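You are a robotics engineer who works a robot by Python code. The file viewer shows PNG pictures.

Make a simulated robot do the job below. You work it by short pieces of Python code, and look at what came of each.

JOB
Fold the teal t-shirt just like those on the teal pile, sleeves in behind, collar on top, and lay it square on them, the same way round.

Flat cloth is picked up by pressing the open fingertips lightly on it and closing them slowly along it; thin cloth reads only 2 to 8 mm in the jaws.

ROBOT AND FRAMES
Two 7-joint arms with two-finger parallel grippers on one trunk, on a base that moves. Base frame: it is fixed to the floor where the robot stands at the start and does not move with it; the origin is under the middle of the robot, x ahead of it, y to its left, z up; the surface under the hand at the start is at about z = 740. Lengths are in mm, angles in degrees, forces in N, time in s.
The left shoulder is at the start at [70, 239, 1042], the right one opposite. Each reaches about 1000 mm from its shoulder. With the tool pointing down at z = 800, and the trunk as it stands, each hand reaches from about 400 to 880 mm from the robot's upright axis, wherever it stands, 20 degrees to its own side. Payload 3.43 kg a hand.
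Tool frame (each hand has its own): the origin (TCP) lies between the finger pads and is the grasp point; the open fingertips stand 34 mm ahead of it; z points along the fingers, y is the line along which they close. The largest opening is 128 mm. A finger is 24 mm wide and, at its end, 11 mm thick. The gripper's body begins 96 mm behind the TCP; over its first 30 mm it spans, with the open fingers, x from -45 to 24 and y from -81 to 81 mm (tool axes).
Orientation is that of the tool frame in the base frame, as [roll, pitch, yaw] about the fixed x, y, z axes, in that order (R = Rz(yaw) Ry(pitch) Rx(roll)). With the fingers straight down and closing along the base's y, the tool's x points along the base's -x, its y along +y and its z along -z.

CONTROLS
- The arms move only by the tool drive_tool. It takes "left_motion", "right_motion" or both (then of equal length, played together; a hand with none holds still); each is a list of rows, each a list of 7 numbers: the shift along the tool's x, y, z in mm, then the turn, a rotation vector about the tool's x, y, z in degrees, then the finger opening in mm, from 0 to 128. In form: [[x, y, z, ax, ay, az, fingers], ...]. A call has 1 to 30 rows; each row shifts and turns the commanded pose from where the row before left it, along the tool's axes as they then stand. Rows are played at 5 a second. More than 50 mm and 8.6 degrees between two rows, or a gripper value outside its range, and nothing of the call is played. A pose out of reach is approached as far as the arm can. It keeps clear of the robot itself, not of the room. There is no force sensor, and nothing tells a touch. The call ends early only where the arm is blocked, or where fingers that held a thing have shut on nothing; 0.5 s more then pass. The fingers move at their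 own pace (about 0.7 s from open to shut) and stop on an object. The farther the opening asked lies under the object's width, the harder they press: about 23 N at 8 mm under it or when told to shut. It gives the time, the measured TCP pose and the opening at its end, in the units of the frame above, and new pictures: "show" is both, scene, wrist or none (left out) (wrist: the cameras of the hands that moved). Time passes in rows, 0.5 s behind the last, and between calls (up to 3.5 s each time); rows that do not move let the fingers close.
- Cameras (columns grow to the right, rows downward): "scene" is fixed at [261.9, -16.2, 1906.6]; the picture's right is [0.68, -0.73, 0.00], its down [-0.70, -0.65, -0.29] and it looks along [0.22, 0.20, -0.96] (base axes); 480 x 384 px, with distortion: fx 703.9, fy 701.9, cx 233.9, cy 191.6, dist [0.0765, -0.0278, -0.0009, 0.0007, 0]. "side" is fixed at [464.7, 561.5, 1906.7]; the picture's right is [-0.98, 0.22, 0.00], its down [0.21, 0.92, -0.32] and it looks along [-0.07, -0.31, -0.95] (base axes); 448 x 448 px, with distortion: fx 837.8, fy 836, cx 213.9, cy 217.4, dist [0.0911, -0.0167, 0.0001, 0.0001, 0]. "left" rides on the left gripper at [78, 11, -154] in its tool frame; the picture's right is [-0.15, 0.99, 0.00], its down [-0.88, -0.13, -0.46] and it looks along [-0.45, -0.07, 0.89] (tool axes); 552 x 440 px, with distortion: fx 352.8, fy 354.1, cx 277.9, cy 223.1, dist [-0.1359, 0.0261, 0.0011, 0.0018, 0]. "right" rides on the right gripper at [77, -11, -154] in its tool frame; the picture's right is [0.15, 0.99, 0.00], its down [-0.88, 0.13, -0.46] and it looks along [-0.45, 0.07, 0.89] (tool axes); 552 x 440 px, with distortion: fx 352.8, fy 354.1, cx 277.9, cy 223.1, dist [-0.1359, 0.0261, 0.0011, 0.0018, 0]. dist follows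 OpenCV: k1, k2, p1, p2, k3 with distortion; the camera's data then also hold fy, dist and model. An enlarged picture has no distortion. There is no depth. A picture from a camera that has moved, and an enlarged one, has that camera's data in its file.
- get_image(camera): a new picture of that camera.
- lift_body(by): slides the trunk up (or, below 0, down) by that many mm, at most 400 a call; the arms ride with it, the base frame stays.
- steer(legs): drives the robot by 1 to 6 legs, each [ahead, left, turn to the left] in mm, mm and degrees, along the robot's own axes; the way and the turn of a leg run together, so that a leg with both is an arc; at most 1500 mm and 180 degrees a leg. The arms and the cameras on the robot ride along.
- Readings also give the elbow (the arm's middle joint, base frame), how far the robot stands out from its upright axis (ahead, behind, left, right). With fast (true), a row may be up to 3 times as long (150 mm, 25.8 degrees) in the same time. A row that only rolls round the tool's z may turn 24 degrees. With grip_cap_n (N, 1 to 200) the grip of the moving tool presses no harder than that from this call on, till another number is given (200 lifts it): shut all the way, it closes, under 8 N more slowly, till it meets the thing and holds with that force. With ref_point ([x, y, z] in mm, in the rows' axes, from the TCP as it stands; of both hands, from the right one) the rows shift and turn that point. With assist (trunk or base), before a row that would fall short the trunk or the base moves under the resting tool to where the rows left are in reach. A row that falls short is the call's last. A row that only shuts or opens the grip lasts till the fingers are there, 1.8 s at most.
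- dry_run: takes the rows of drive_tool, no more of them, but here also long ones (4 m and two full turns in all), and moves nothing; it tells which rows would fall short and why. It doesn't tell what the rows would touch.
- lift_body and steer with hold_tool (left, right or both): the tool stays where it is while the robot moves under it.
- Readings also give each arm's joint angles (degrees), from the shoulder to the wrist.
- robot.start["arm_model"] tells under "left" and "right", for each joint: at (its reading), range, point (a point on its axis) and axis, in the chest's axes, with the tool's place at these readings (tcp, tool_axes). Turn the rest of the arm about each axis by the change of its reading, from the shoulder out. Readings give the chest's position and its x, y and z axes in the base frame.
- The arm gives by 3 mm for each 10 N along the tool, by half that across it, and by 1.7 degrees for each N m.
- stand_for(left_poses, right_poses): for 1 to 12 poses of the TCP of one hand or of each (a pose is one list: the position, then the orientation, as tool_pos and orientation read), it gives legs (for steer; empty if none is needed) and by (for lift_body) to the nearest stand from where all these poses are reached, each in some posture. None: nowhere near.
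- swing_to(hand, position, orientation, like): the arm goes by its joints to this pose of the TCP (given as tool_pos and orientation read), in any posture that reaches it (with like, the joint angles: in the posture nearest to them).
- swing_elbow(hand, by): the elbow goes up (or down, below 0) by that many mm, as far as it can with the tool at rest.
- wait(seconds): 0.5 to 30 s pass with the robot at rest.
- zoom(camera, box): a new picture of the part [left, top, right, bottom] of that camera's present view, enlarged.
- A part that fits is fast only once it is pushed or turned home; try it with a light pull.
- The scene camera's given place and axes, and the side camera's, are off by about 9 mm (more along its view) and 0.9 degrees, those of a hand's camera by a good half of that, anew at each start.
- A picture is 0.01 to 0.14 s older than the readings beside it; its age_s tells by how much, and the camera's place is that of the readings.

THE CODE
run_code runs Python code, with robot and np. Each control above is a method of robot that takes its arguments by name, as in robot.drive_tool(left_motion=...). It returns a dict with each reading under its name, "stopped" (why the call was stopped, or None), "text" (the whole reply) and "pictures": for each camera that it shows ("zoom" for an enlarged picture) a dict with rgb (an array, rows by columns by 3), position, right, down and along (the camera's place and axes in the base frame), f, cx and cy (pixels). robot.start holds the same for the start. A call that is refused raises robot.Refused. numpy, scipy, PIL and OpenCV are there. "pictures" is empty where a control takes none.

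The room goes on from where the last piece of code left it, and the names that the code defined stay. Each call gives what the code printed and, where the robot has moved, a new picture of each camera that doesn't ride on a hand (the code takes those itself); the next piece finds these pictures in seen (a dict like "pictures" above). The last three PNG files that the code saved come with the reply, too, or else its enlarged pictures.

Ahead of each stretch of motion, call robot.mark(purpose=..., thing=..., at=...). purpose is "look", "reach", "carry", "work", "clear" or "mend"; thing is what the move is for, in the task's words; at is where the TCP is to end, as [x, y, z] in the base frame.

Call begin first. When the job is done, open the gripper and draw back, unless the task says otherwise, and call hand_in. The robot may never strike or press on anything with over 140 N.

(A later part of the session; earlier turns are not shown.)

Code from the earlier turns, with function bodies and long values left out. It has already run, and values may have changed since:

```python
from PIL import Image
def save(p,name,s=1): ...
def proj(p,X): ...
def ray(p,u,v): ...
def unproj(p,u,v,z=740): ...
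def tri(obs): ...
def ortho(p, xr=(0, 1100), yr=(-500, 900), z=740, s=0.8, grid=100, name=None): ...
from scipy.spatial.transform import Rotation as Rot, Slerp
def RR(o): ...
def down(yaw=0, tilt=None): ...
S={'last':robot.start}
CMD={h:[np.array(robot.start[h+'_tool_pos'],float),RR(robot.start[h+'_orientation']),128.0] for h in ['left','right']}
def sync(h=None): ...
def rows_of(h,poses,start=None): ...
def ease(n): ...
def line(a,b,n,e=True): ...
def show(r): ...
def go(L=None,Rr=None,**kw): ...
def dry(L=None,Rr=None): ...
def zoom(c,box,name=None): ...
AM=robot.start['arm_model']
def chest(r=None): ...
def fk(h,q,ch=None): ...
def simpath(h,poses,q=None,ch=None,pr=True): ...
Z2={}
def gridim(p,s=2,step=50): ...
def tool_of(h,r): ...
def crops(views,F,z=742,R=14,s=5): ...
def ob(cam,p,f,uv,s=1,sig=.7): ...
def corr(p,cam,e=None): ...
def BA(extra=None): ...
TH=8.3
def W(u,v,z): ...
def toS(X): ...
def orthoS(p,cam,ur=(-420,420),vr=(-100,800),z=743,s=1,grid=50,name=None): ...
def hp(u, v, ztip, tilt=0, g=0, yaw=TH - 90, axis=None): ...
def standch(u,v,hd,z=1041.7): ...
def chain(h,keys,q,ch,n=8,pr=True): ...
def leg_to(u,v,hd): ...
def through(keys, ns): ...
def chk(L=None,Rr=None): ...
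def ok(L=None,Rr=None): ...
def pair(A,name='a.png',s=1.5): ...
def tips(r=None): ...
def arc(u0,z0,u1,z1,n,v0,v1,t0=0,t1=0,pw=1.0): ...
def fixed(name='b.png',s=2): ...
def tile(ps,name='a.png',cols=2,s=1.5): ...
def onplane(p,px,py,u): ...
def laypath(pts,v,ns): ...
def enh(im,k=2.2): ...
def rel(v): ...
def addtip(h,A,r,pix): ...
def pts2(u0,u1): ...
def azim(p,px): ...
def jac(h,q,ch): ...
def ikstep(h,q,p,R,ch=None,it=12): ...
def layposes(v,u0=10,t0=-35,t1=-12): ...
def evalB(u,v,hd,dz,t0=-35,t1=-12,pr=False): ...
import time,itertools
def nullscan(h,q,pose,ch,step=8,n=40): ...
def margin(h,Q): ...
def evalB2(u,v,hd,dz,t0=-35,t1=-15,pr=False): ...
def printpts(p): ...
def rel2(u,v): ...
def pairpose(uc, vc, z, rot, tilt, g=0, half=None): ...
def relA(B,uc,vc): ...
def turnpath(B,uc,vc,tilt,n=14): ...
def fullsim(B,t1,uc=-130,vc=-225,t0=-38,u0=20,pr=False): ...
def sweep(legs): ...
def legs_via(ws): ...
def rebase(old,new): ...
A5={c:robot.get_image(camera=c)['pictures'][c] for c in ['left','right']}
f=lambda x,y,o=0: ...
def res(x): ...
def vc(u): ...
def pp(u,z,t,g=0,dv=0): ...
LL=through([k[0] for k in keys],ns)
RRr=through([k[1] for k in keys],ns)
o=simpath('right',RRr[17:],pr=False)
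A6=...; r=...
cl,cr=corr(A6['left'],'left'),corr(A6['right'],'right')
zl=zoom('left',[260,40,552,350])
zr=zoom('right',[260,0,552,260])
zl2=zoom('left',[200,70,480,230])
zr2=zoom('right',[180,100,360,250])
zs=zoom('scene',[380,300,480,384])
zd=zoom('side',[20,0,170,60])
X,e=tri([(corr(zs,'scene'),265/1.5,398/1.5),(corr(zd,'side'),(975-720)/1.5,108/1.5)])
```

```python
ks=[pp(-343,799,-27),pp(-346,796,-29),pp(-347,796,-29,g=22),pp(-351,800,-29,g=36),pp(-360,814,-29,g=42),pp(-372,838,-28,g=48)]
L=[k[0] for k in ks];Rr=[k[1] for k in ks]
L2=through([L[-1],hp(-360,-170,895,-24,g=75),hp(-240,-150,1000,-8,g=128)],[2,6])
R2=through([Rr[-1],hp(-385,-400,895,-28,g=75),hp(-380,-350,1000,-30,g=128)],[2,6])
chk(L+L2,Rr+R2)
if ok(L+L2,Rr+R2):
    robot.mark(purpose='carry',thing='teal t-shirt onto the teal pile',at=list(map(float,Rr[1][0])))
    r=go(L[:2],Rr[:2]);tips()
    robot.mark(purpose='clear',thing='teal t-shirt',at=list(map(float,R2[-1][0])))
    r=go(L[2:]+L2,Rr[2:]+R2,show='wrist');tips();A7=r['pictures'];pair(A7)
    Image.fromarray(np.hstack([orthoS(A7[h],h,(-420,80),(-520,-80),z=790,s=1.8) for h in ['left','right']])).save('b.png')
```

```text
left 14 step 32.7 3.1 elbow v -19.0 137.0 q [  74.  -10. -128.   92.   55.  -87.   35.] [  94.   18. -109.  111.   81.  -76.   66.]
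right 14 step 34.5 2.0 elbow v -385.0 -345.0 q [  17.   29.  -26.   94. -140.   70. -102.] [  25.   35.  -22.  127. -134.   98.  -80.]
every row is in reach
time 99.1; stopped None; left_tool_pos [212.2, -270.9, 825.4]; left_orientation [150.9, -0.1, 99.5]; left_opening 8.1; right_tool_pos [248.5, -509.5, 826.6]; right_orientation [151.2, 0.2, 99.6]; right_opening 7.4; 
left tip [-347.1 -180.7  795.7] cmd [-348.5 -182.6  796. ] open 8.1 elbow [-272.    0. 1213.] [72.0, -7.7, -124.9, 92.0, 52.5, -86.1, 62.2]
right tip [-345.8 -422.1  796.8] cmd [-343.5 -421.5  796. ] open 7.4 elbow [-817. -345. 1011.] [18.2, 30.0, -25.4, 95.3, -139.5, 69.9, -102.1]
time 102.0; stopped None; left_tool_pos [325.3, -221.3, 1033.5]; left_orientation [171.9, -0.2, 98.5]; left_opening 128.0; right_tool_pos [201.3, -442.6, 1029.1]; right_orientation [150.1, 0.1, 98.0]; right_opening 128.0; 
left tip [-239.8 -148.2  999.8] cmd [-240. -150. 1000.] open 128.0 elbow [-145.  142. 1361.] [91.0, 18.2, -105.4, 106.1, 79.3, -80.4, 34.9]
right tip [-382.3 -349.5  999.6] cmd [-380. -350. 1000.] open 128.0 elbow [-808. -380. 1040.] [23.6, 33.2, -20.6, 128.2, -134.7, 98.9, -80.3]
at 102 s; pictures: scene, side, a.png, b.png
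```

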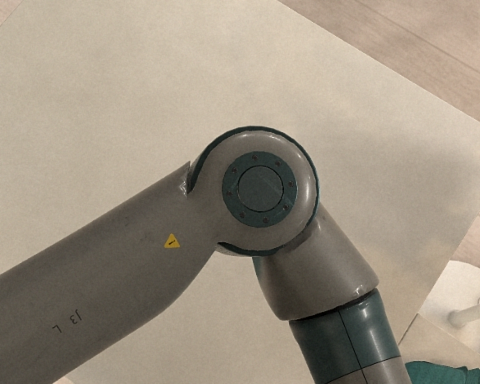

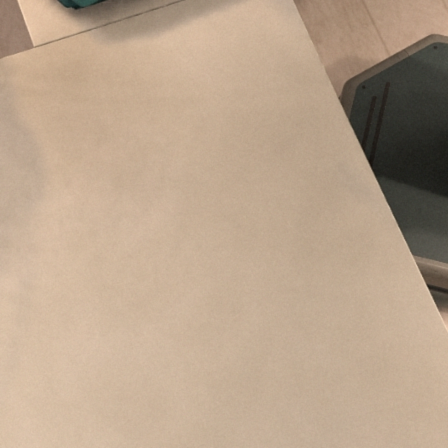

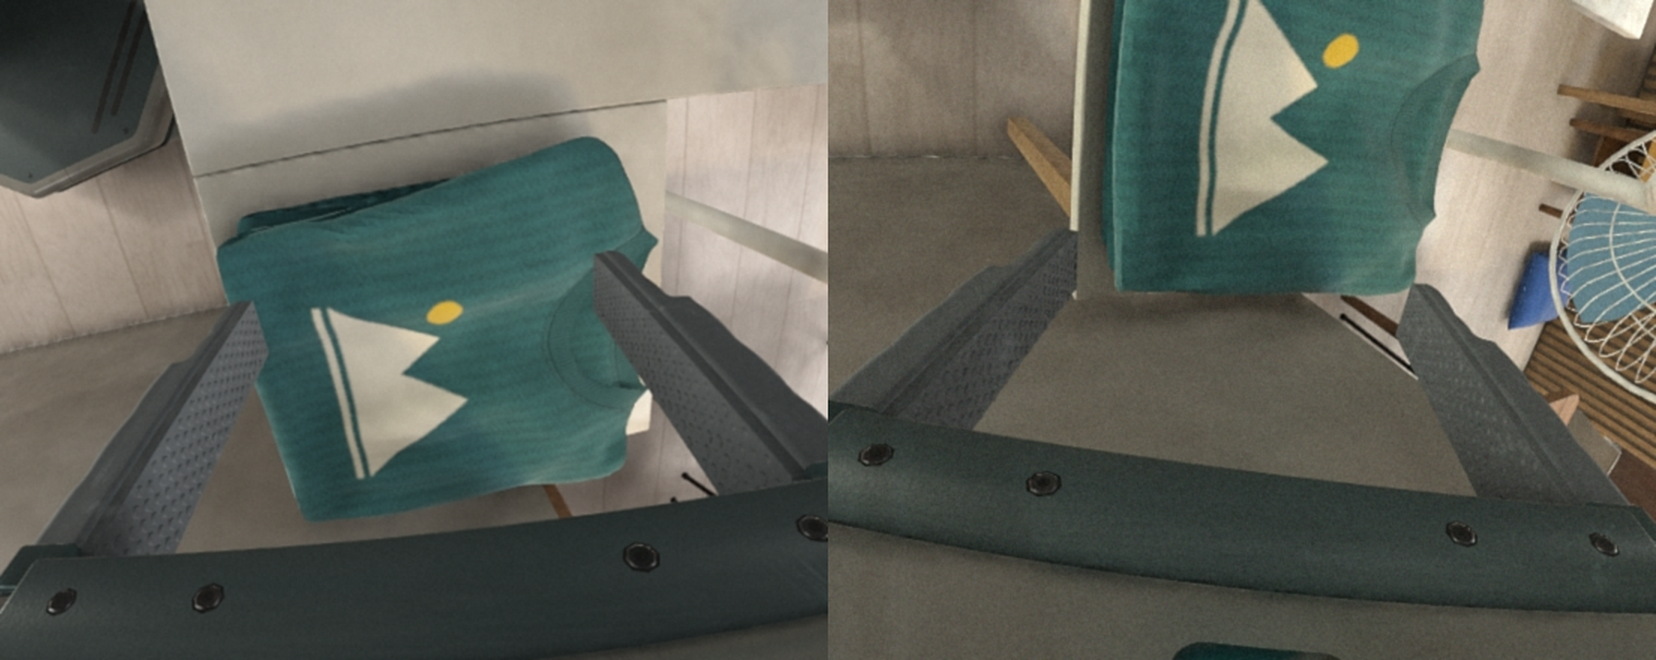

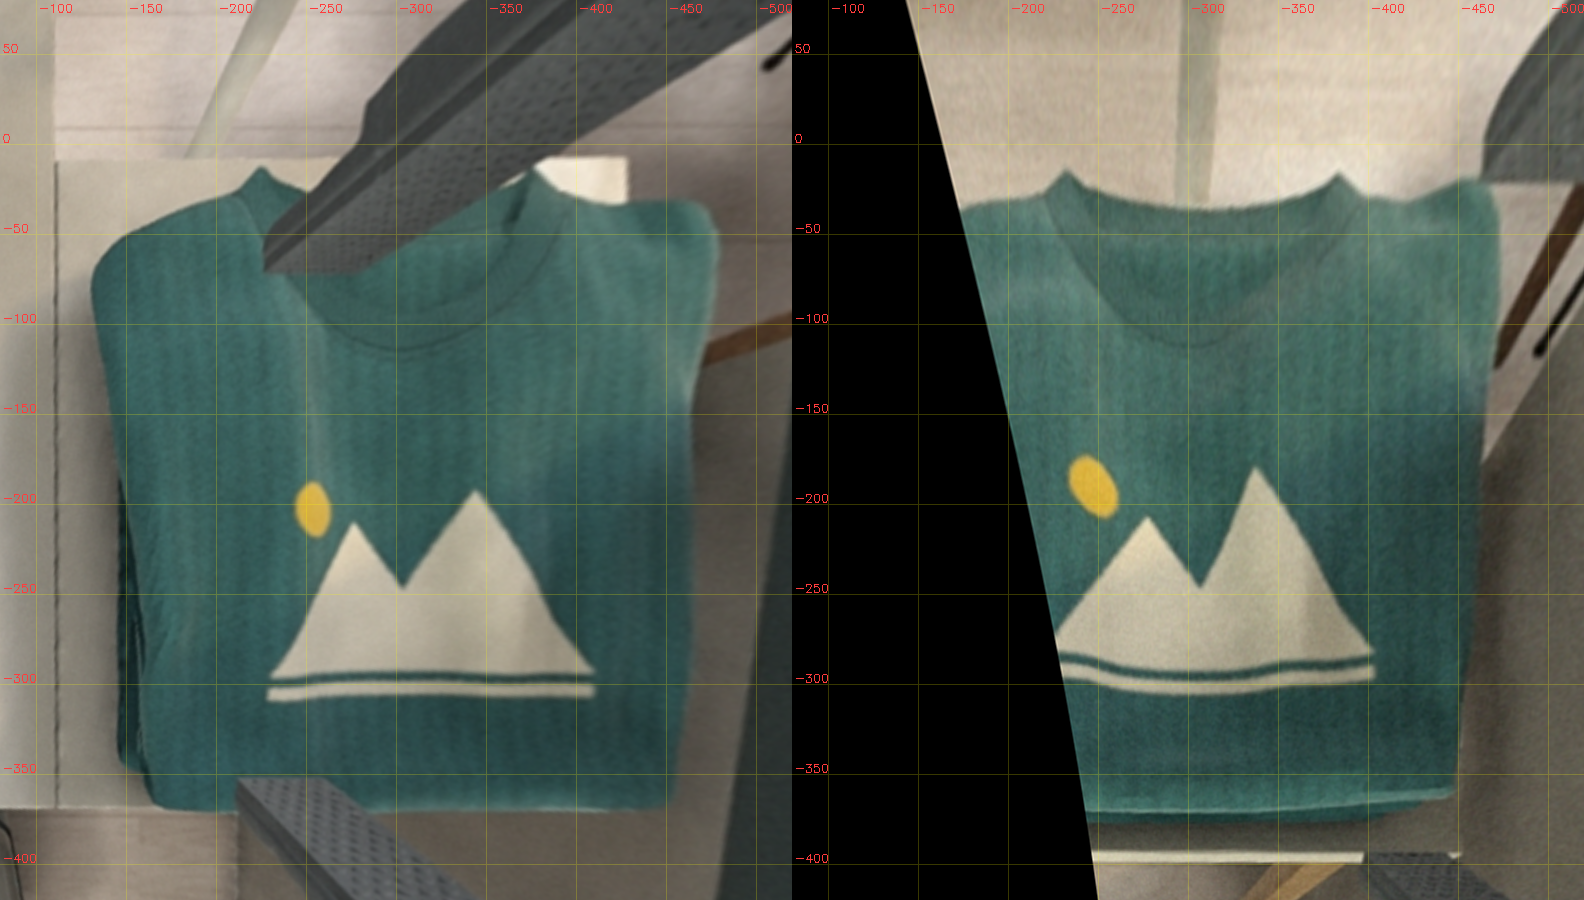

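```python
zl=zoom('left',[130,70,470,360]);zr=zoom('right',[160,0,460,220]);zl2=zoom('left',[300,70,460,190]);zl3=zoom('left',[330,230,460,340]);zr3=zoom('right',[310,110,430,210]);zl4=zoom('left',[130,100,310,210])
tile([zl,zr,zl2,zl3,zr3,zl4],cols=3,s=1.1)
cl,cr=corr(A7['left'],'left'),corr(A7['right'],'right')
for nm,a_,b_ in [('sun',(444,312),(1341,50)),('pk2',(438,338),(1317,87)),('valley',(403,374),(1271,118)),('pk1',(468,400),(1328,161)),('b1',(358,480),(1196,236)),('collarL',(658,241),(1479,71)),('collarR',(648,389),(1436,216)),('shR',(624,466),(1413,287)),('foldR',(302,517),(1122,288))]:
    X,e=tri([(cl,*f(*a_)),(cr,*f(*b_,828))]);print(nm,toS(X).round(),np.round(e,1))
zs=zoom('scene',[380,300,480,384]);zd=zoom('side',[20,0,170,60]);tile([zs,zd],'c.png')
```

```text
sun [-205. -247.  806.] [1.3 1.3]
pk2 [-210. -277.  792.] [1.8 1.8]
valley [-245. -307.  788.] [0.9 0.9]
pk1 [-194. -334.  807.] [0.5 0.5]
b1 [-305. -399.  805.] [0. 0.]
collarL [  -4. -232.  779.] [2.1 2.1]
collarR [  -5. -386.  781.] [1.2 1.2]
shR [ -39. -458.  806.] [2. 2.]
foldR [-365. -435.  805.] [3.8 3.8]
at 102 s; pictures: a.png, c.png
```

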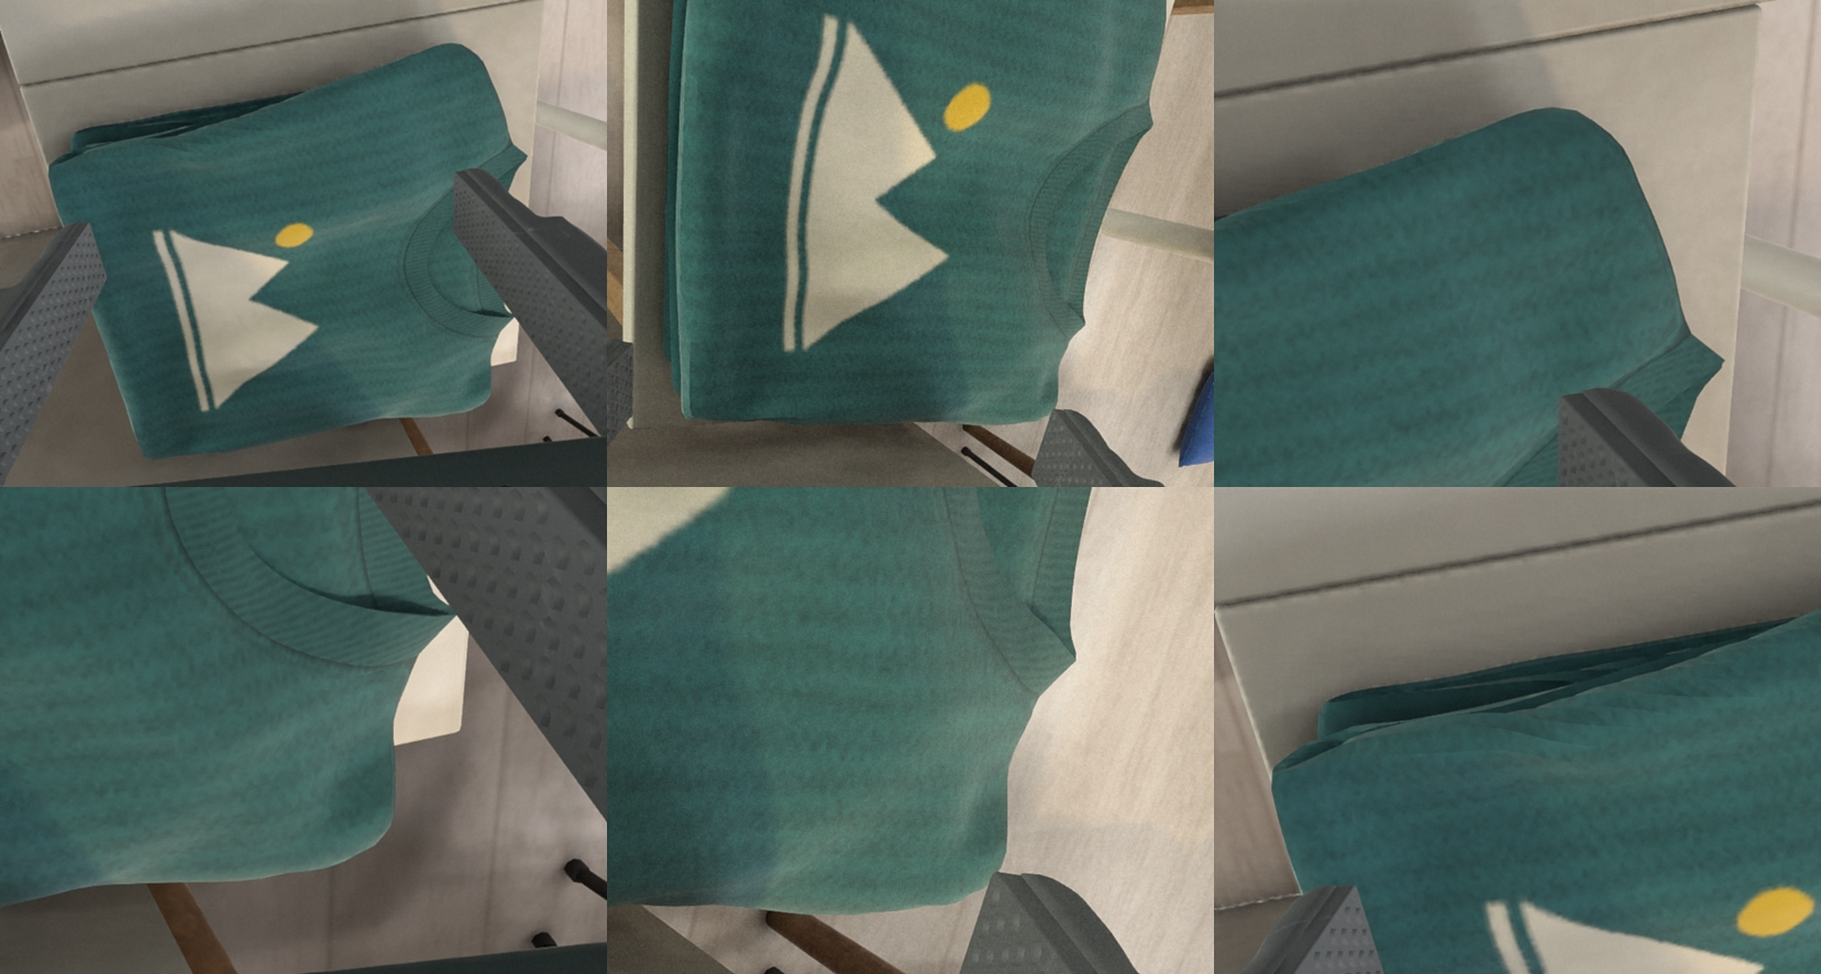

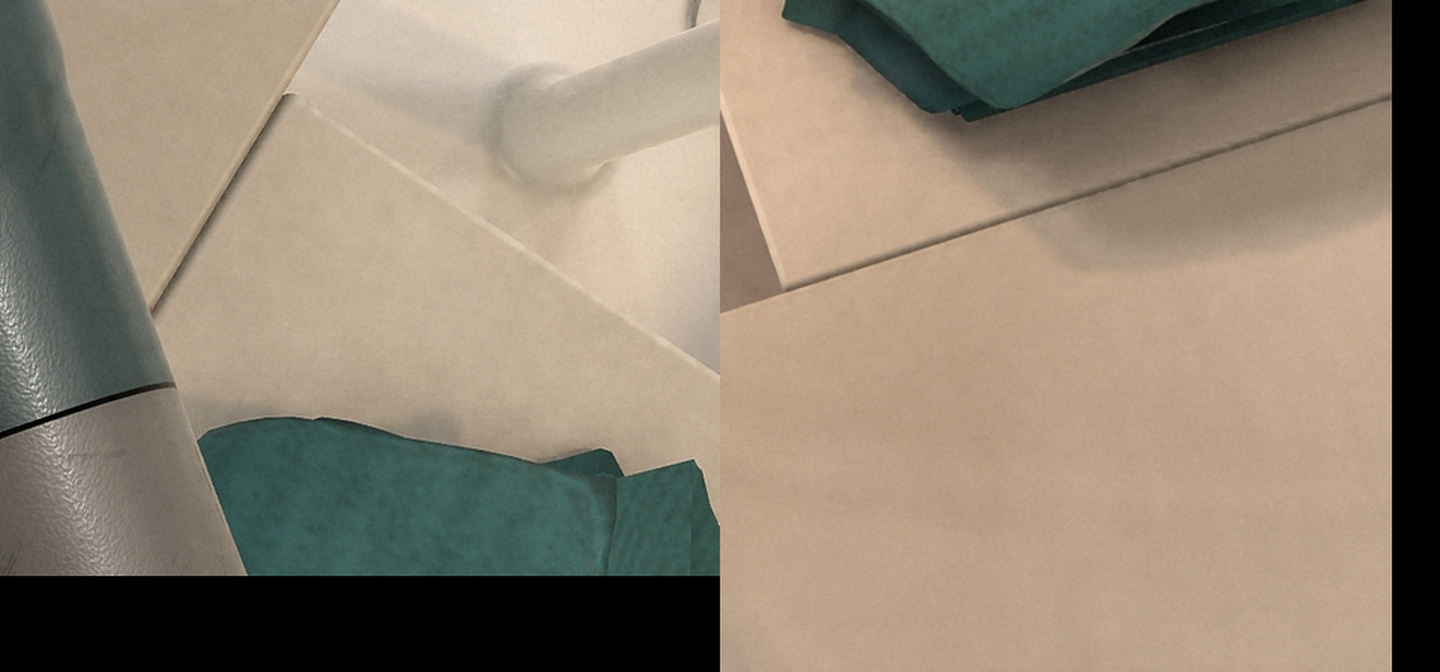

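```python
GL,GR=-225,-410
def t2poses(v,tp,ta):
    return [hp(-56,v,783,tp),hp(-150,v,875,tp+(ta-tp)*.3),hp(-250,v,975,tp+(ta-tp)*.6),hp(-340,v,1065,tp+(ta-tp)*.9),hp(-395,v,1100,ta)]
def evalT(u,v,hd,Z,ta,tp=0,pr=False):
    ch=standch(u,v,TH+hd,Z);ch=(ch[0]+Rot.from_euler('z',TH+hd,degrees=True).apply([(Z-1041)*.03,0,0]),ch[1]);out={}
    for h,vv in (('right',GR),('left',GL)):
        ps=t2poses(vv,tp,ta)
        sh=ch[0]+ch[1]@np.array(AM[h]['point'][1]);wr=ps[0][0]-237*ps[0][1].apply([0,0,1])
        if np.linalg.norm(wr-sh)>752: return None
        q=chain(h,[ps[2],ps[0]],S['last'][h+'_joint angles'],ch,n=4,pr=False)
        if np.linalg.norm(jac(h,q,ch)[0]-ps[0][0])>2: return None
        best=None
        for q0 in nullscan(h,q,ps[0],ch,step=22,n=10):
            o=simpath(h,ps,q0,ch,False);Q=np.array([x[0] for x in o]);E=np.array([toS(x[1]) for x in o]);m=margin(h,Q)
            sc=min(m,(E[:,1].min()+400)/5) if h=='right' else m
            if best is None or sc>best[0]: best=(sc,m,Q,E)
        if pr: print(h,best[2].round(),best[3].round())
        if best[0]<2: return None
        out[h]=best
    return round(min(out['left'][0],out['right'][0])),round(out['right'][3][:,1].min()),int(out['right'][2][-1][2]),int(out['left'][2][-1][2])
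res=[];t=time.time()
for u,v,hd,Z,ta in itertools.product([-560,-620,-680],[100,160,220],[-25,-35,-45],[1100,1230,1361],[0,-20]):
    b=evalT(u,v,hd,Z,ta)
    if b: res.append((b,u,v,hd,Z,ta))
    if time.time()-t>90: print('cut',u);break
for x in sorted(res,reverse=True)[:25]: print(x)
```

```text
((7, -366, -125, -90), -560, 220, -45, 1100, 0)
((4, -379, -141, -87), -560, 220, -35, 1100, 0)
((4, -382, -121, -93), -560, 220, -45, 1100, -20)
((3, -385, -138, -88), -560, 160, -45, 1100, 0)
at 102 s; pictures: none, as the robot has not moved
```

```python
res=[];t=time.time()
for u,v,hd,Z,ta in itertools.product([-530,-560,-590],[200,240,280],[-35,-42,-50],[1060,1130,1200],[0,-12]):
    b=evalT(u,v,hd,Z,ta)
    if b: res.append((b,u,v,hd,Z,ta))
    if time.time()-t>100: print('cut',u);break
for x in sorted(res,reverse=True)[:20]: print(x)
evalT(*sorted(res,reverse=True)[0][1:],pr=True)
```

```text
((8, -334, -139, -89), -530, 200, -50, 1060, -12)
((8, -350, -124, -89), -560, 240, -42, 1060, 0)
((7, -353, -140, -87), -560, 200, -42, 1060, 0)
((7, -363, -121, -88), -530, 200, -50, 1060, 0)
((7, -363, -139, -89), -560, 200, -42, 1060, -12)
((7, -366, -126, -91), -560, 240, -42, 1130, 0)
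((7, -367, -137, -85), -530, 200, -42, 1060, 0)
((5, -352, -142, -91), -530, 200, -50, 1130, -12)
((5, -361, -121, -87), -530, 240, -42, 1060, 0)
((5, -374, -136, -87), -530, 200, -42, 1060, -12)
((5, -375, -140, -87), -590, 200, -35, 1060, 0)
((5, -376, -123, -89), -530, 240, -42, 1130, 0)
((5, -377, -124, -89), -590, 200, -42, 1060, 0)
((4, -343, -142, -90), -530, 200, -50, 1130, 0)
((4, -349, -142, -91), -590, 200, -42, 1060, -12)
((4, -371, -143, -89), -560, 200, -42, 1130, 0)
((4, -375, -124, -92), -560, 240, -42, 1130, -12)
((4, -380, -143, -91), -560, 200, -42, 1130, -12)
((3, -360, -122, -90), -560, 240, -42, 1060, -12)
((3, -369, -123, -88), -590, 240, -35, 1060, 0)
right [[ 104.   -4. -136.   44.  -44.   71. -106.]
 [ 121.   11. -137.   75.  -45.   63. -100.]
 [ 136.   24. -138.   91.  -45.   64. -100.]
 [ 148.   36. -138.   97.  -44.   71. -103.]
 [ 155.   42. -139.   99.  -44.   77. -105.]] [[-362. -296. 1140.]
 [-476. -334. 1259.]
 [-602. -333. 1330.]
 [-714. -315. 1355.]
 [-772. -303. 1352.]]
left [[ 102.   23. -110.   93.  101.  -74.   27.]
 [ 111.   16. -106.  100.  106.  -80.   40.]
 [ 121.    6.  -99.   98.  115.  -86.   48.]
 [ 130.   -5.  -93.   89.  124.  -94.   51.]
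 [ 134.  -11.  -90.   82.  127.  -98.   52.]] [[ 6.200e+01  8.000e+01  1.139e+03]
 [ 1.900e+01  5.100e+01  1.208e+03]
 [-5.500e+01  2.100e+01  1.279e+03]
 [-1.440e+02  6.000e+00  1.334e+03]
 [-1.980e+02 -1.000e+00  1.351e+03]]
at 102 s; pictures: none, as the robot has not moved
```

```python
c5=corr(A5['left'],'left')
for nm,px in [('collar half',(268,150)),('hem half',(218,173))]:
    print(nm,[toS(unproj(c5,*f(*px),z)).round() for z in (830,850,880)])
print('grip v',-105.3,'edge at top',-105.3+24)
c5r=corr(A5['right'],'right');print('hem right',[toS(unproj(c5r,*f(985,172,828),z)).round() for z in (830,850)],'edge at top',-345.7-23)
# hem end on the pile, from the pictures taken while it was laid down
c6=corr(A6['left'],'left')
Image.fromarray(np.hstack([orthoS(zl,'left',(-130,30),(-300,-100),z=783,s=4,grid=20),orthoS(zs,'scene',(-130,30),(-300,-100),z=783,s=4,grid=20)])).save('a.png')
Image.fromarray(np.hstack([orthoS(zl,'left',(-130,30),(-500,-300),z=790,s=4,grid=20),orthoS(Z2['c'],'right',(-130,30),(-460,-160),z=765,s=4,grid=20)])).save('b.png')
```

```text
collar half [array([-46., -69., 830.]), array([-55., -67., 850.]), array([-67., -64., 880.])]
hem half [array([-96., -77., 830.]), array([-102.,  -75.,  850.]), array([-111.,  -71.,  880.])]
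grip v -105.3 edge at top -81.3
hem right [array([-150., -372.,  830.]), array([-155., -367.,  850.])] edge at top -368.7
at 102 s; pictures: a.png, b.png
```

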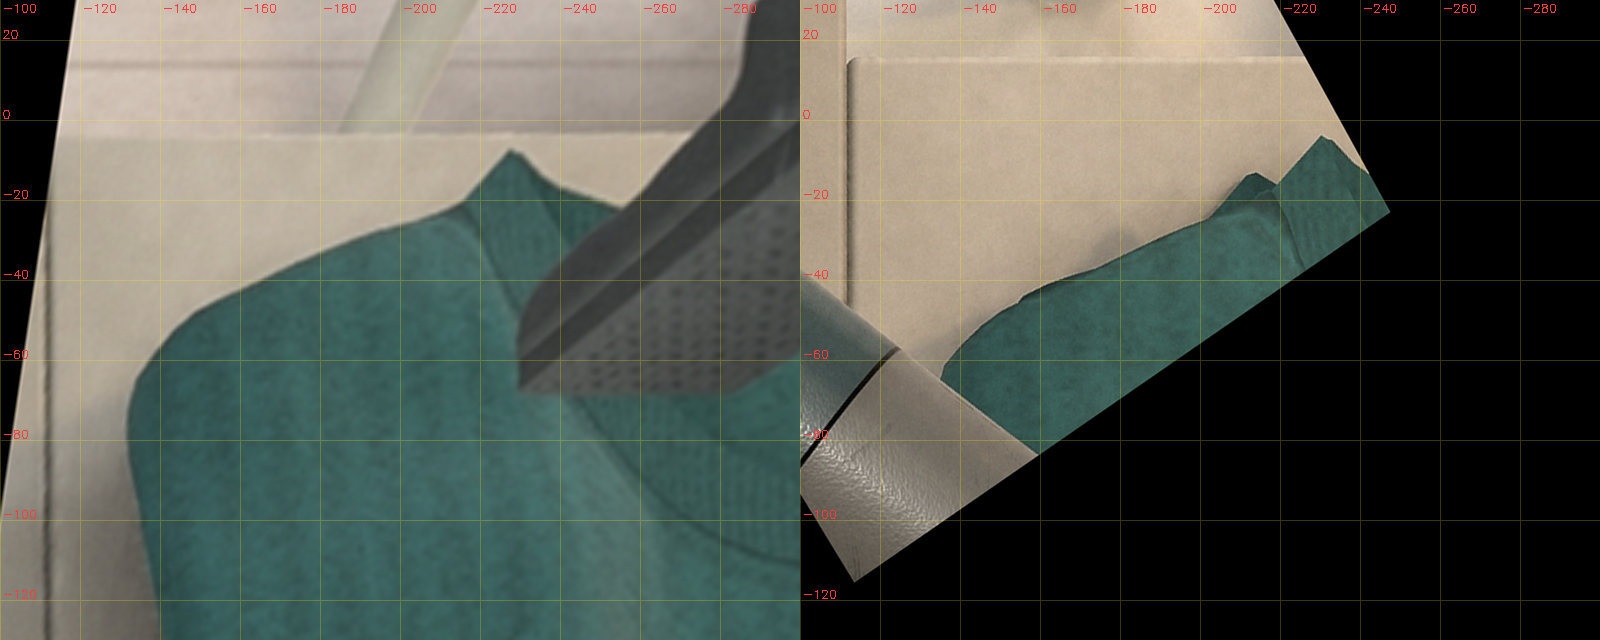

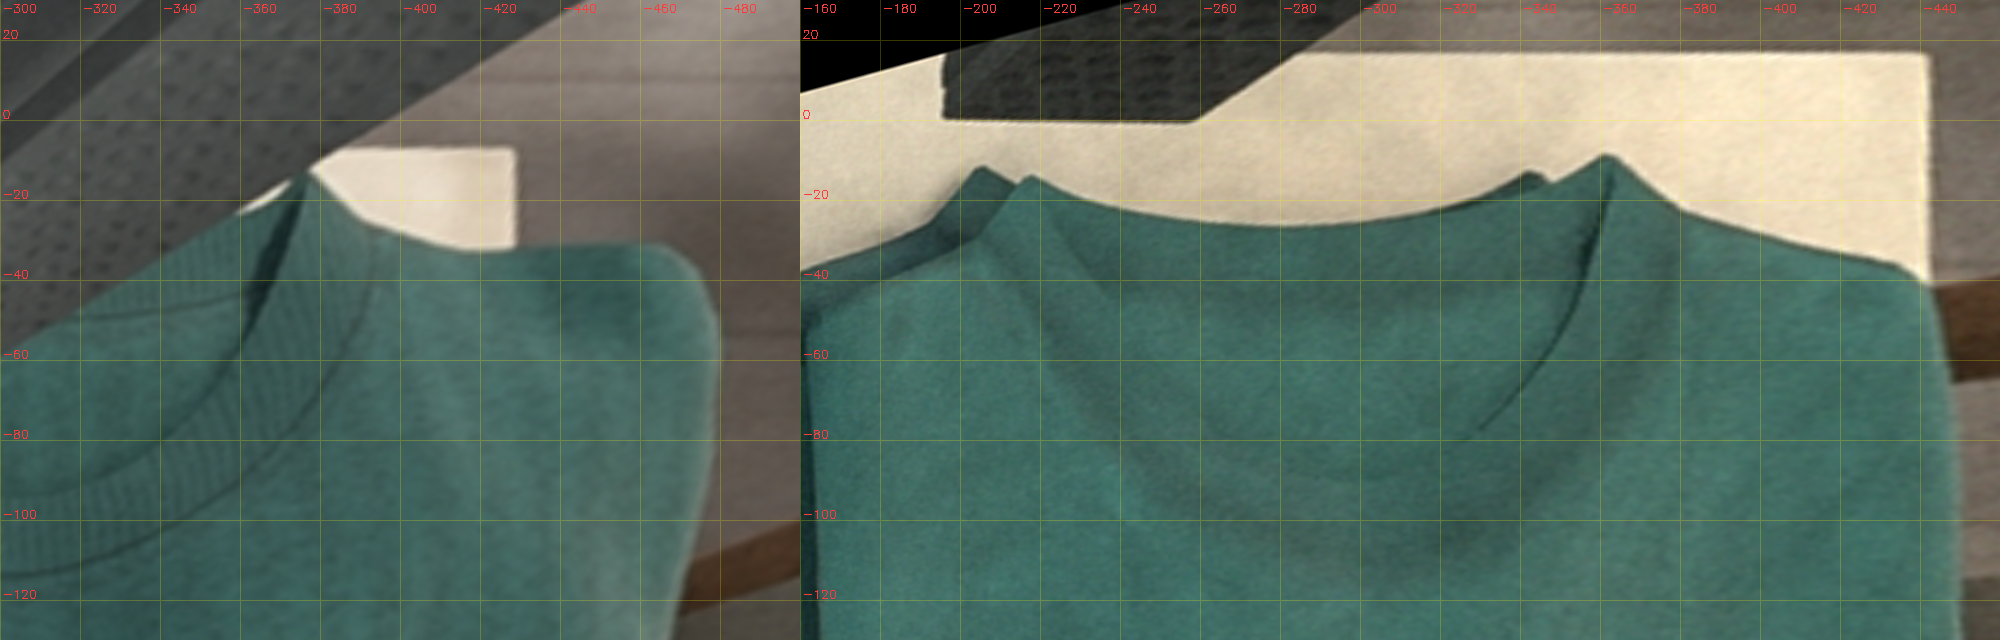

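```python
GL,GR=-224,-397
B2=(-560,240,-42)
lgs=legs_via([B2]);print(lgs);sweep(lgs)
old=S['last']
robot.mark(purpose='mend',thing='teal t-shirt, spread shoulders',at=list(map(float,W(-281,-287,1029))))
r=robot.steer(legs=lgs);S['last']=r;print(r['text']);rebase(old,r);tips();print(toS([*r['robot x, y, heading'][:2],0]))
ch=chest()
for q in sorted(nullscan('right',r['right_joint angles'],CMD['right'],ch,step=12,n=30),key=lambda q:-q[2]):
    print(q.round(),toS(jac('right',q,ch)[2][3]).round())
A8={c:robot.get_image(camera=c)['pictures'][c] for c in ['left','right']};pair(A8)
```

```text
[[78.78091953072226, 190.75457307345633, -7.100000000000001]]
[-718.  153.] -36 [-368. -341.] [-794. -365.] 606.0
[-696.  167.] -37 [-354. -333.] [-780. -351.] 592.0
[-674.  180.] -38 [-339. -325.] [-766. -336.] 577.0
[-652.  193.] -38 [-325. -318.] [-752. -322.] 562.0
[-629.  205.] -39 [-310. -310.] [-737. -308.] 548.0
[-606.  217.] -40 [-295. -303.] [-722. -294.] 533.0
[-583.  229.] -41 [-280. -296.] [-707. -281.] 518.0
[-560.  240.] -42 [-265. -290.] [-692. -267.] 504.0
time: 104.4
left_tool_pos: [457.2, -162.6, 1032.0]
left_orientation: [171.7, -0.3, 91.3]
left_opening: 128.0
left_joint angles: [90.5, 19.0, -105.5, 104.7, 79.3, -79.6, 33.0]
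left_elbow: [555.0, 136.0, 1357.0]
right_tool_pos: [306.2, -366.8, 1027.2]
right_orientation: [150.0, -0.1, 90.8]
right_opening: 128.0
right_joint angles: [24.8, 32.1, -21.8, 126.6, -135.5, 99.2, -80.5]
right_elbow: [-89.0, -402.0, 1039.0]
trunk travel left (down, up): [-842.0, 98.0]
robot x, y, heading: [-44.6, 119.2, -33.9]
stands out: [640.0, 300.0, 420.0, 540.0]
chest position: [-39.6, 113.7, 1361.2]
chest axes: [[0.8295, -0.5584, -0.0037], [0.5584, 0.8295, 0.0011], [0.0024, -0.003, 1.0]]
left tip [-100.7 -109.7  998.4] cmd [-102.1 -108.8 1000. ] open 128.0 elbow [  34.  172. 1357.] [90.5, 19.0, -105.5, 104.7, 79.3, -79.6, 33.0]
right tip [-267.6 -291.7  997.8] cmd [-266.4 -289.4 1000. ] open 128.0 elbow [-681. -267. 1039.] [24.8, 32.1, -21.8, 126.6, -135.5, 99.2, -80.5]
[-561.44940516  242.03161263    0.        ]
[  20.    8.   -1.  126. -152.  117. -106.] [-579. -150.  974.]
[  21.   14.   -6.  126. -147.  114.  -99.] [-606. -180.  982.]
[  22.   20.  -11.  126. -143.  109.  -92.] [-632. -210.  995.]
[  23.   26.  -16.  126. -139.  105.  -86.] [-655. -241. 1014.]
[  25.   32.  -22.  127. -136.   99.  -80.] [-681. -270. 1037.]
[  29.   37.  -29.  126. -133.   94.  -75.] [-692. -298. 1065.]
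[  32.   42.  -36.  126. -131.   89.  -71.] [-704. -323. 1094.]
[  37.   46.  -43.  126. -129.   84.  -66.] [-712. -344. 1124.]
[  43.   49.  -51.  126. -128.   79.  -62.] [-716. -361. 1154.]
[  49.   52.  -60.  126. -127.   75.  -59.] [-718. -376. 1183.]
[  55.   54.  -68.  126. -127.   71.  -56.] [-717. -387. 1210.]
[  62.   55.  -77.  126. -127.   67.  -52.] [-715. -397. 1237.]
[  68.   56.  -85.  126. -127.   63.  -49.] [-710. -404. 1263.]
[  75.   56.  -94.  126. -127.   59.  -46.] [-704. -410. 1288.]
[  82.   55. -102.  126. -128.   56.  -43.] [-697. -414. 1314.]
[  88.   54. -111.  126. -128.   52.  -39.] [-687. -416. 1339.]
[  94.   52. -119.  126. -130.   48.  -35.] [-676. -417. 1366.]
[ 100.   50. -127.  126. -132.   44.  -30.] [-662. -416. 1392.]
[ 105.   47. -134.  126. -134.   40.  -24.] [-646. -413. 1419.]
[ 110.   44. -141.  126. -138.   36.  -18.] [-628. -407. 1444.]
[ 113.   40. -146.  126. -142.   33.  -11.] [-610. -399. 1467.]
at 104 s; pictures: scene, side, a.png
```

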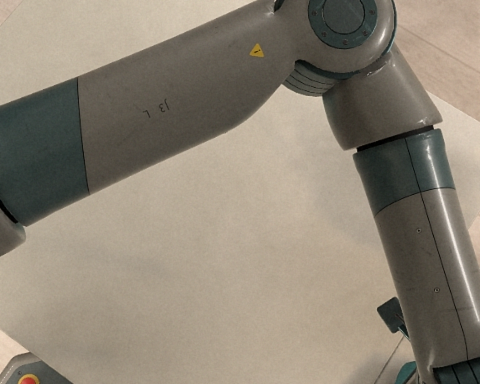

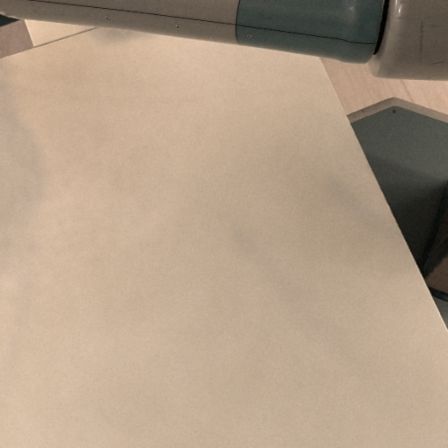

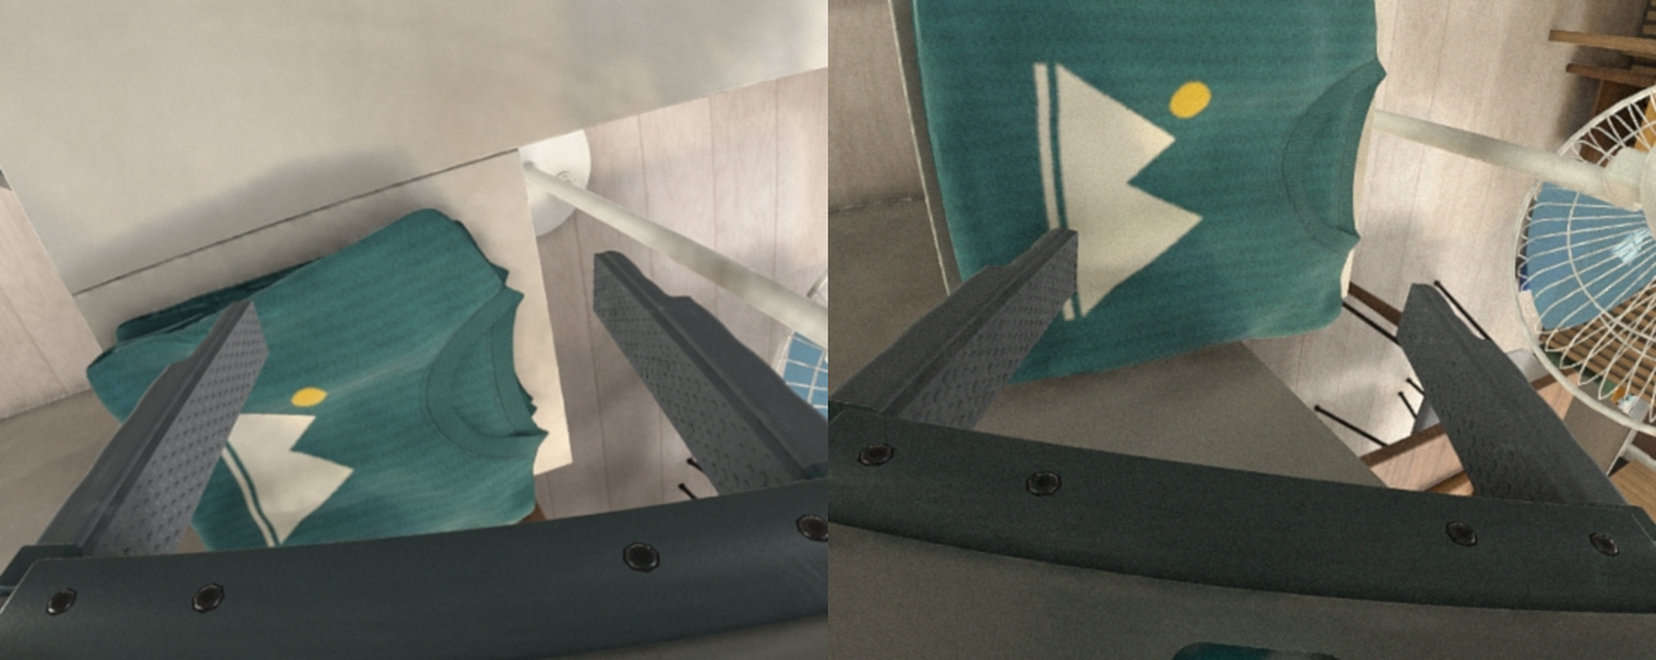

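```python
UP=-56
L=line(CMD['left'],hp(UP,GL,1125,0,g=40),12);Rr=line(CMD['right'],hp(UP-10,GR,1125,-6,g=40),12)
chk(L,Rr);ok(L,Rr)
oR=simpath('right',Rr,pr=False);oL=simpath('left',L,pr=False)
ch2=(ch[0]-[0,0,300],ch[1])
for q in sorted(nullscan('right',oR[-1][0],Rr[-1],ch,step=14,n=30),key=lambda q:-q[2]):
    ps=[hp(UP,GR,800,0)]+t2poses(GR,0,0);o=simpath('right',ps,q,ch2,False);Q=np.array([x[0] for x in o]);E=np.array([toS(x[1]) for x in o])
    print(q.round(),toS(jac('right',q,ch)[2][3]).round(),'later: min v',E[:,1].min().round(),'margin',margin('right',Q).round())
o=simpath('left',[hp(UP,GL,800,0)]+t2poses(GL,0,0),oL[-1][0],ch2,False);print(np.array([x[0] for x in o]).round())
```

```text
left 12 step 18.4 1.1 elbow v 110.0 170.0 q [  91.   10. -105.   72.   81.  -87.   14.] [ 96.  19. -96. 103.  98. -79.  31.]
right 12 step 28.3 2.6 elbow v -318.0 -278.0 q [  28.    9.  -39.   56. -135.  101. -103.] [  74.   31.  -23.  124. -132.  112.  -81.]
every row is in reach
[  69.   -1.  -15.   56. -161.  118. -116.] [-356. -252. 1236.] later: min v -352.0 margin -59.0
[  70.    2.  -23.   56. -152.  116. -111.] [-369. -269. 1243.] later: min v -357.0 margin -58.0
[  72.    6.  -31.   56. -142.  113. -107.] [-381. -286. 1253.] later: min v -365.0 margin -55.0
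[  74.    9.  -39.   56. -133.  110. -103.] [-392. -301. 1266.] later: min v -381.0 margin -49.0
[  77.   12.  -48.   56. -124.  107. -100.] [-403. -314. 1283.] later: min v -401.0 margin -38.0
[  80.   14.  -57.   56. -116.  102.  -97.] [-412. -325. 1302.] later: min v -409.0 margin -28.0
[  83.   16.  -67.   56. -107.   98.  -96.] [-419. -334. 1323.] later: min v -410.0 margin -19.0
[ 87.  17. -76.  56. -99.  93. -94.] [-424. -339. 1346.] later: min v -405.0 margin -12.0
[ 91.  18. -86.  56. -91.  88. -94.] [-427. -341. 1370.] later: min v -399.0 margin -5.0
[ 95.  17. -95.  56. -84.  83. -94.] [-428. -340. 1393.] later: min v -391.0 margin 1.0
[  99.   17. -105.   56.  -76.   79.  -95.] [-426. -336. 1417.] later: min v -381.0 margin 6.0
[ 103.   15. -114.   56.  -67.   74.  -97.] [-422. -329. 1439.] later: min v -367.0 margin 12.0
[ 106.   14. -124.   56.  -59.   70.  -99.] [-417. -320. 1460.] later: min v -349.0 margin 18.0
[ 109.   11. -133.   56.  -50.   66. -102.] [-409. -308. 1478.] later: min v -327.0 margin 8.0
[ 112.    9. -141.   56.  -41.   63. -105.] [-400. -294. 1494.] later: min v -304.0 margin -3.0
[ 114.    6. -149.   56.  -31.   60. -110.] [-390. -278. 1507.] later: min v -283.0 margin -13.0
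[[  95.   10.  -97.   72.   96.  -86.   14.]
 [  93.   10.  -97.   72.   95.  -84.   14.]
 [ 101.    6.  -93.   81.  101.  -90.   27.]
 [ 109.   -1.  -87.   81.  109.  -95.   36.]
 [ 118.  -10.  -81.   75.  116. -100.   41.]
 [ 122.  -15.  -78.   70.  119. -102.   43.]]
at 104 s; pictures: scene, side
```

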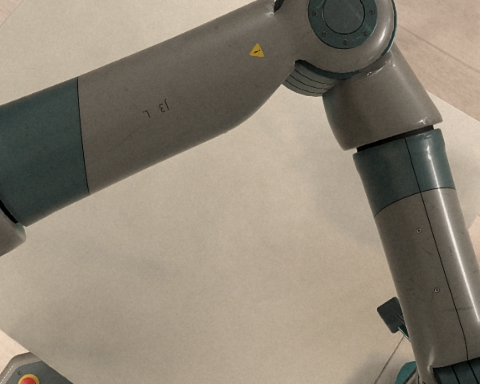

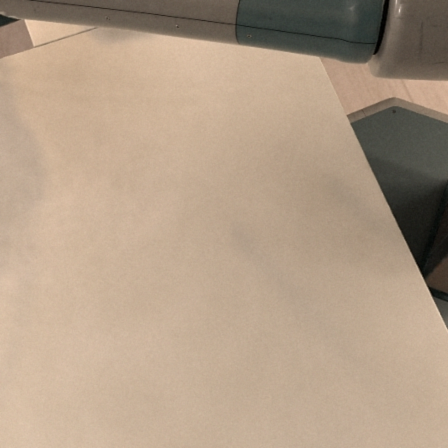

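```python
L=line(CMD['left'],hp(UP,GL+15,1135,0,g=40),11);Rr=line(CMD['right'],hp(UP,GR,1135,-14,g=40),11)
chk(L,Rr)
if ok(L,Rr):
    robot.mark(purpose='mend',thing='teal t-shirt, collar end',at=list(map(float,W(UP,GR,860))))
    r=go(L,Rr);tips()
    ch=chest();sc=nullscan('right',r['right_joint angles'],CMD['right'],ch,step=6,n=40)
    E=np.array([toS(jac('right',q,ch)[2][3]) for q in sc]);k=np.argmin([abs(q[2]+126) for q in sc]);print('min v in swing',E[:,1].min(),sc[k].round(),E[k])
    if not r['stopped'] and E[:,1].min()>-385:
        r=robot.swing_elbow(hand='right',by=float(E[k][2]-r['right_elbow'][2]));S['last']=r;show(r);tips()
        r=robot.lift_body(by=-300);S['last']=r;show(r)
        for h in CMD: CMD[h][0]=CMD[h][0]-[0,0,300]
        tips()
        A9={c:robot.get_image(camera=c)['pictures'][c] for c in ['left','right']};pair(A9)
        Image.fromarray(np.hstack([orthoS(A9[h],h,(-200,40),(-490,-110),z=783,s=2.2,grid=20) for h in ['left','right']])).save('b.png')
```

```text
left 11 step 20.0 1.2 elbow v 124.0 171.0 q [  91.   12. -105.   76.   81.  -88.   15.] [ 97.  19. -96. 103.  98. -79.  31.]
right 11 step 31.9 2.0 elbow v -319.0 -278.0 q [  28.   11.  -36.   64. -135.  101. -101.] [  71.   31.  -23.  124. -132.  109.  -81.]
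every row is in reach
time 108.1; stopped None; left_tool_pos [524.0, -252.8, 1168.3]; left_orientation [179.6, -0.3, 98.5]; left_opening 40.3; right_tool_pos [541.2, -441.6, 1168.0]; right_orientation [166.1, 0.1, 98.3]; right_opening 40.3; 
left tip [ -52.3 -208.  1134.3] cmd [ -56. -209. 1135.] open 40.3 elbow [   4.  128. 1413.] [97.3, 11.9, -94.8, 76.2, 97.2, -88.8, 16.4]
right tip [ -54.6 -397.5 1135. ] cmd [ -56. -397. 1135.] open 40.3 elbow [-431. -330. 1271.] [74.6, 16.1, -47.6, 65.2, -121.1, 101.6, -96.0]
min v in swing -362.0114360363375 [ 109.   18. -124.   64.  -59.   60.  -96.] [-444.6371551  -336.72450694 1475.43642543]
time 110.9; stopped None; left_tool_pos [523.8, -252.9, 1168.5]; left_orientation [179.6, -0.4, 98.5]; left_opening 40.3; right_tool_pos [540.9, -442.2, 1168.3]; right_orientation [166.1, 0.1, 98.4]; right_opening 40.3; 
left tip [ -52.5 -208.  1134.5] cmd [ -56. -209. 1135.] open 40.3 elbow [   4.  128. 1415.] [97.6, 11.8, -95.4, 76.2, 97.6, -88.3, 16.4]
right tip [ -55.  -398.1 1135.3] cmd [ -56. -397. 1135.] open 40.3 elbow [-450. -335. 1477.] [108.5, 18.8, -123.3, 65.1, -60.6, 60.3, -95.6]
time 115.1; stopped None; left_tool_pos [523.7, -253.1, 869.6]; left_orientation [179.6, -0.3, 98.5]; left_opening 40.3; right_tool_pos [540.9, -442.1, 869.3]; right_orientation [166.0, 0.1, 98.4]; right_opening 40.3; 
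left tip [ -52.6 -208.2  835.6] cmd [ -56. -209.  835.] open 40.3 elbow [   2.  127. 1116.] [97.7, 11.7, -95.5, 75.8, 97.8, -88.4, 16.1]
right tip [ -54.9 -398.   836.3] cmd [ -56. -397.  835.] open 40.3 elbow [-449. -334. 1176.] [108.5, 18.7, -123.2, 64.7, -60.5, 60.6, -95.9]
at 115 s; pictures: scene, side, a.png, b.png
```

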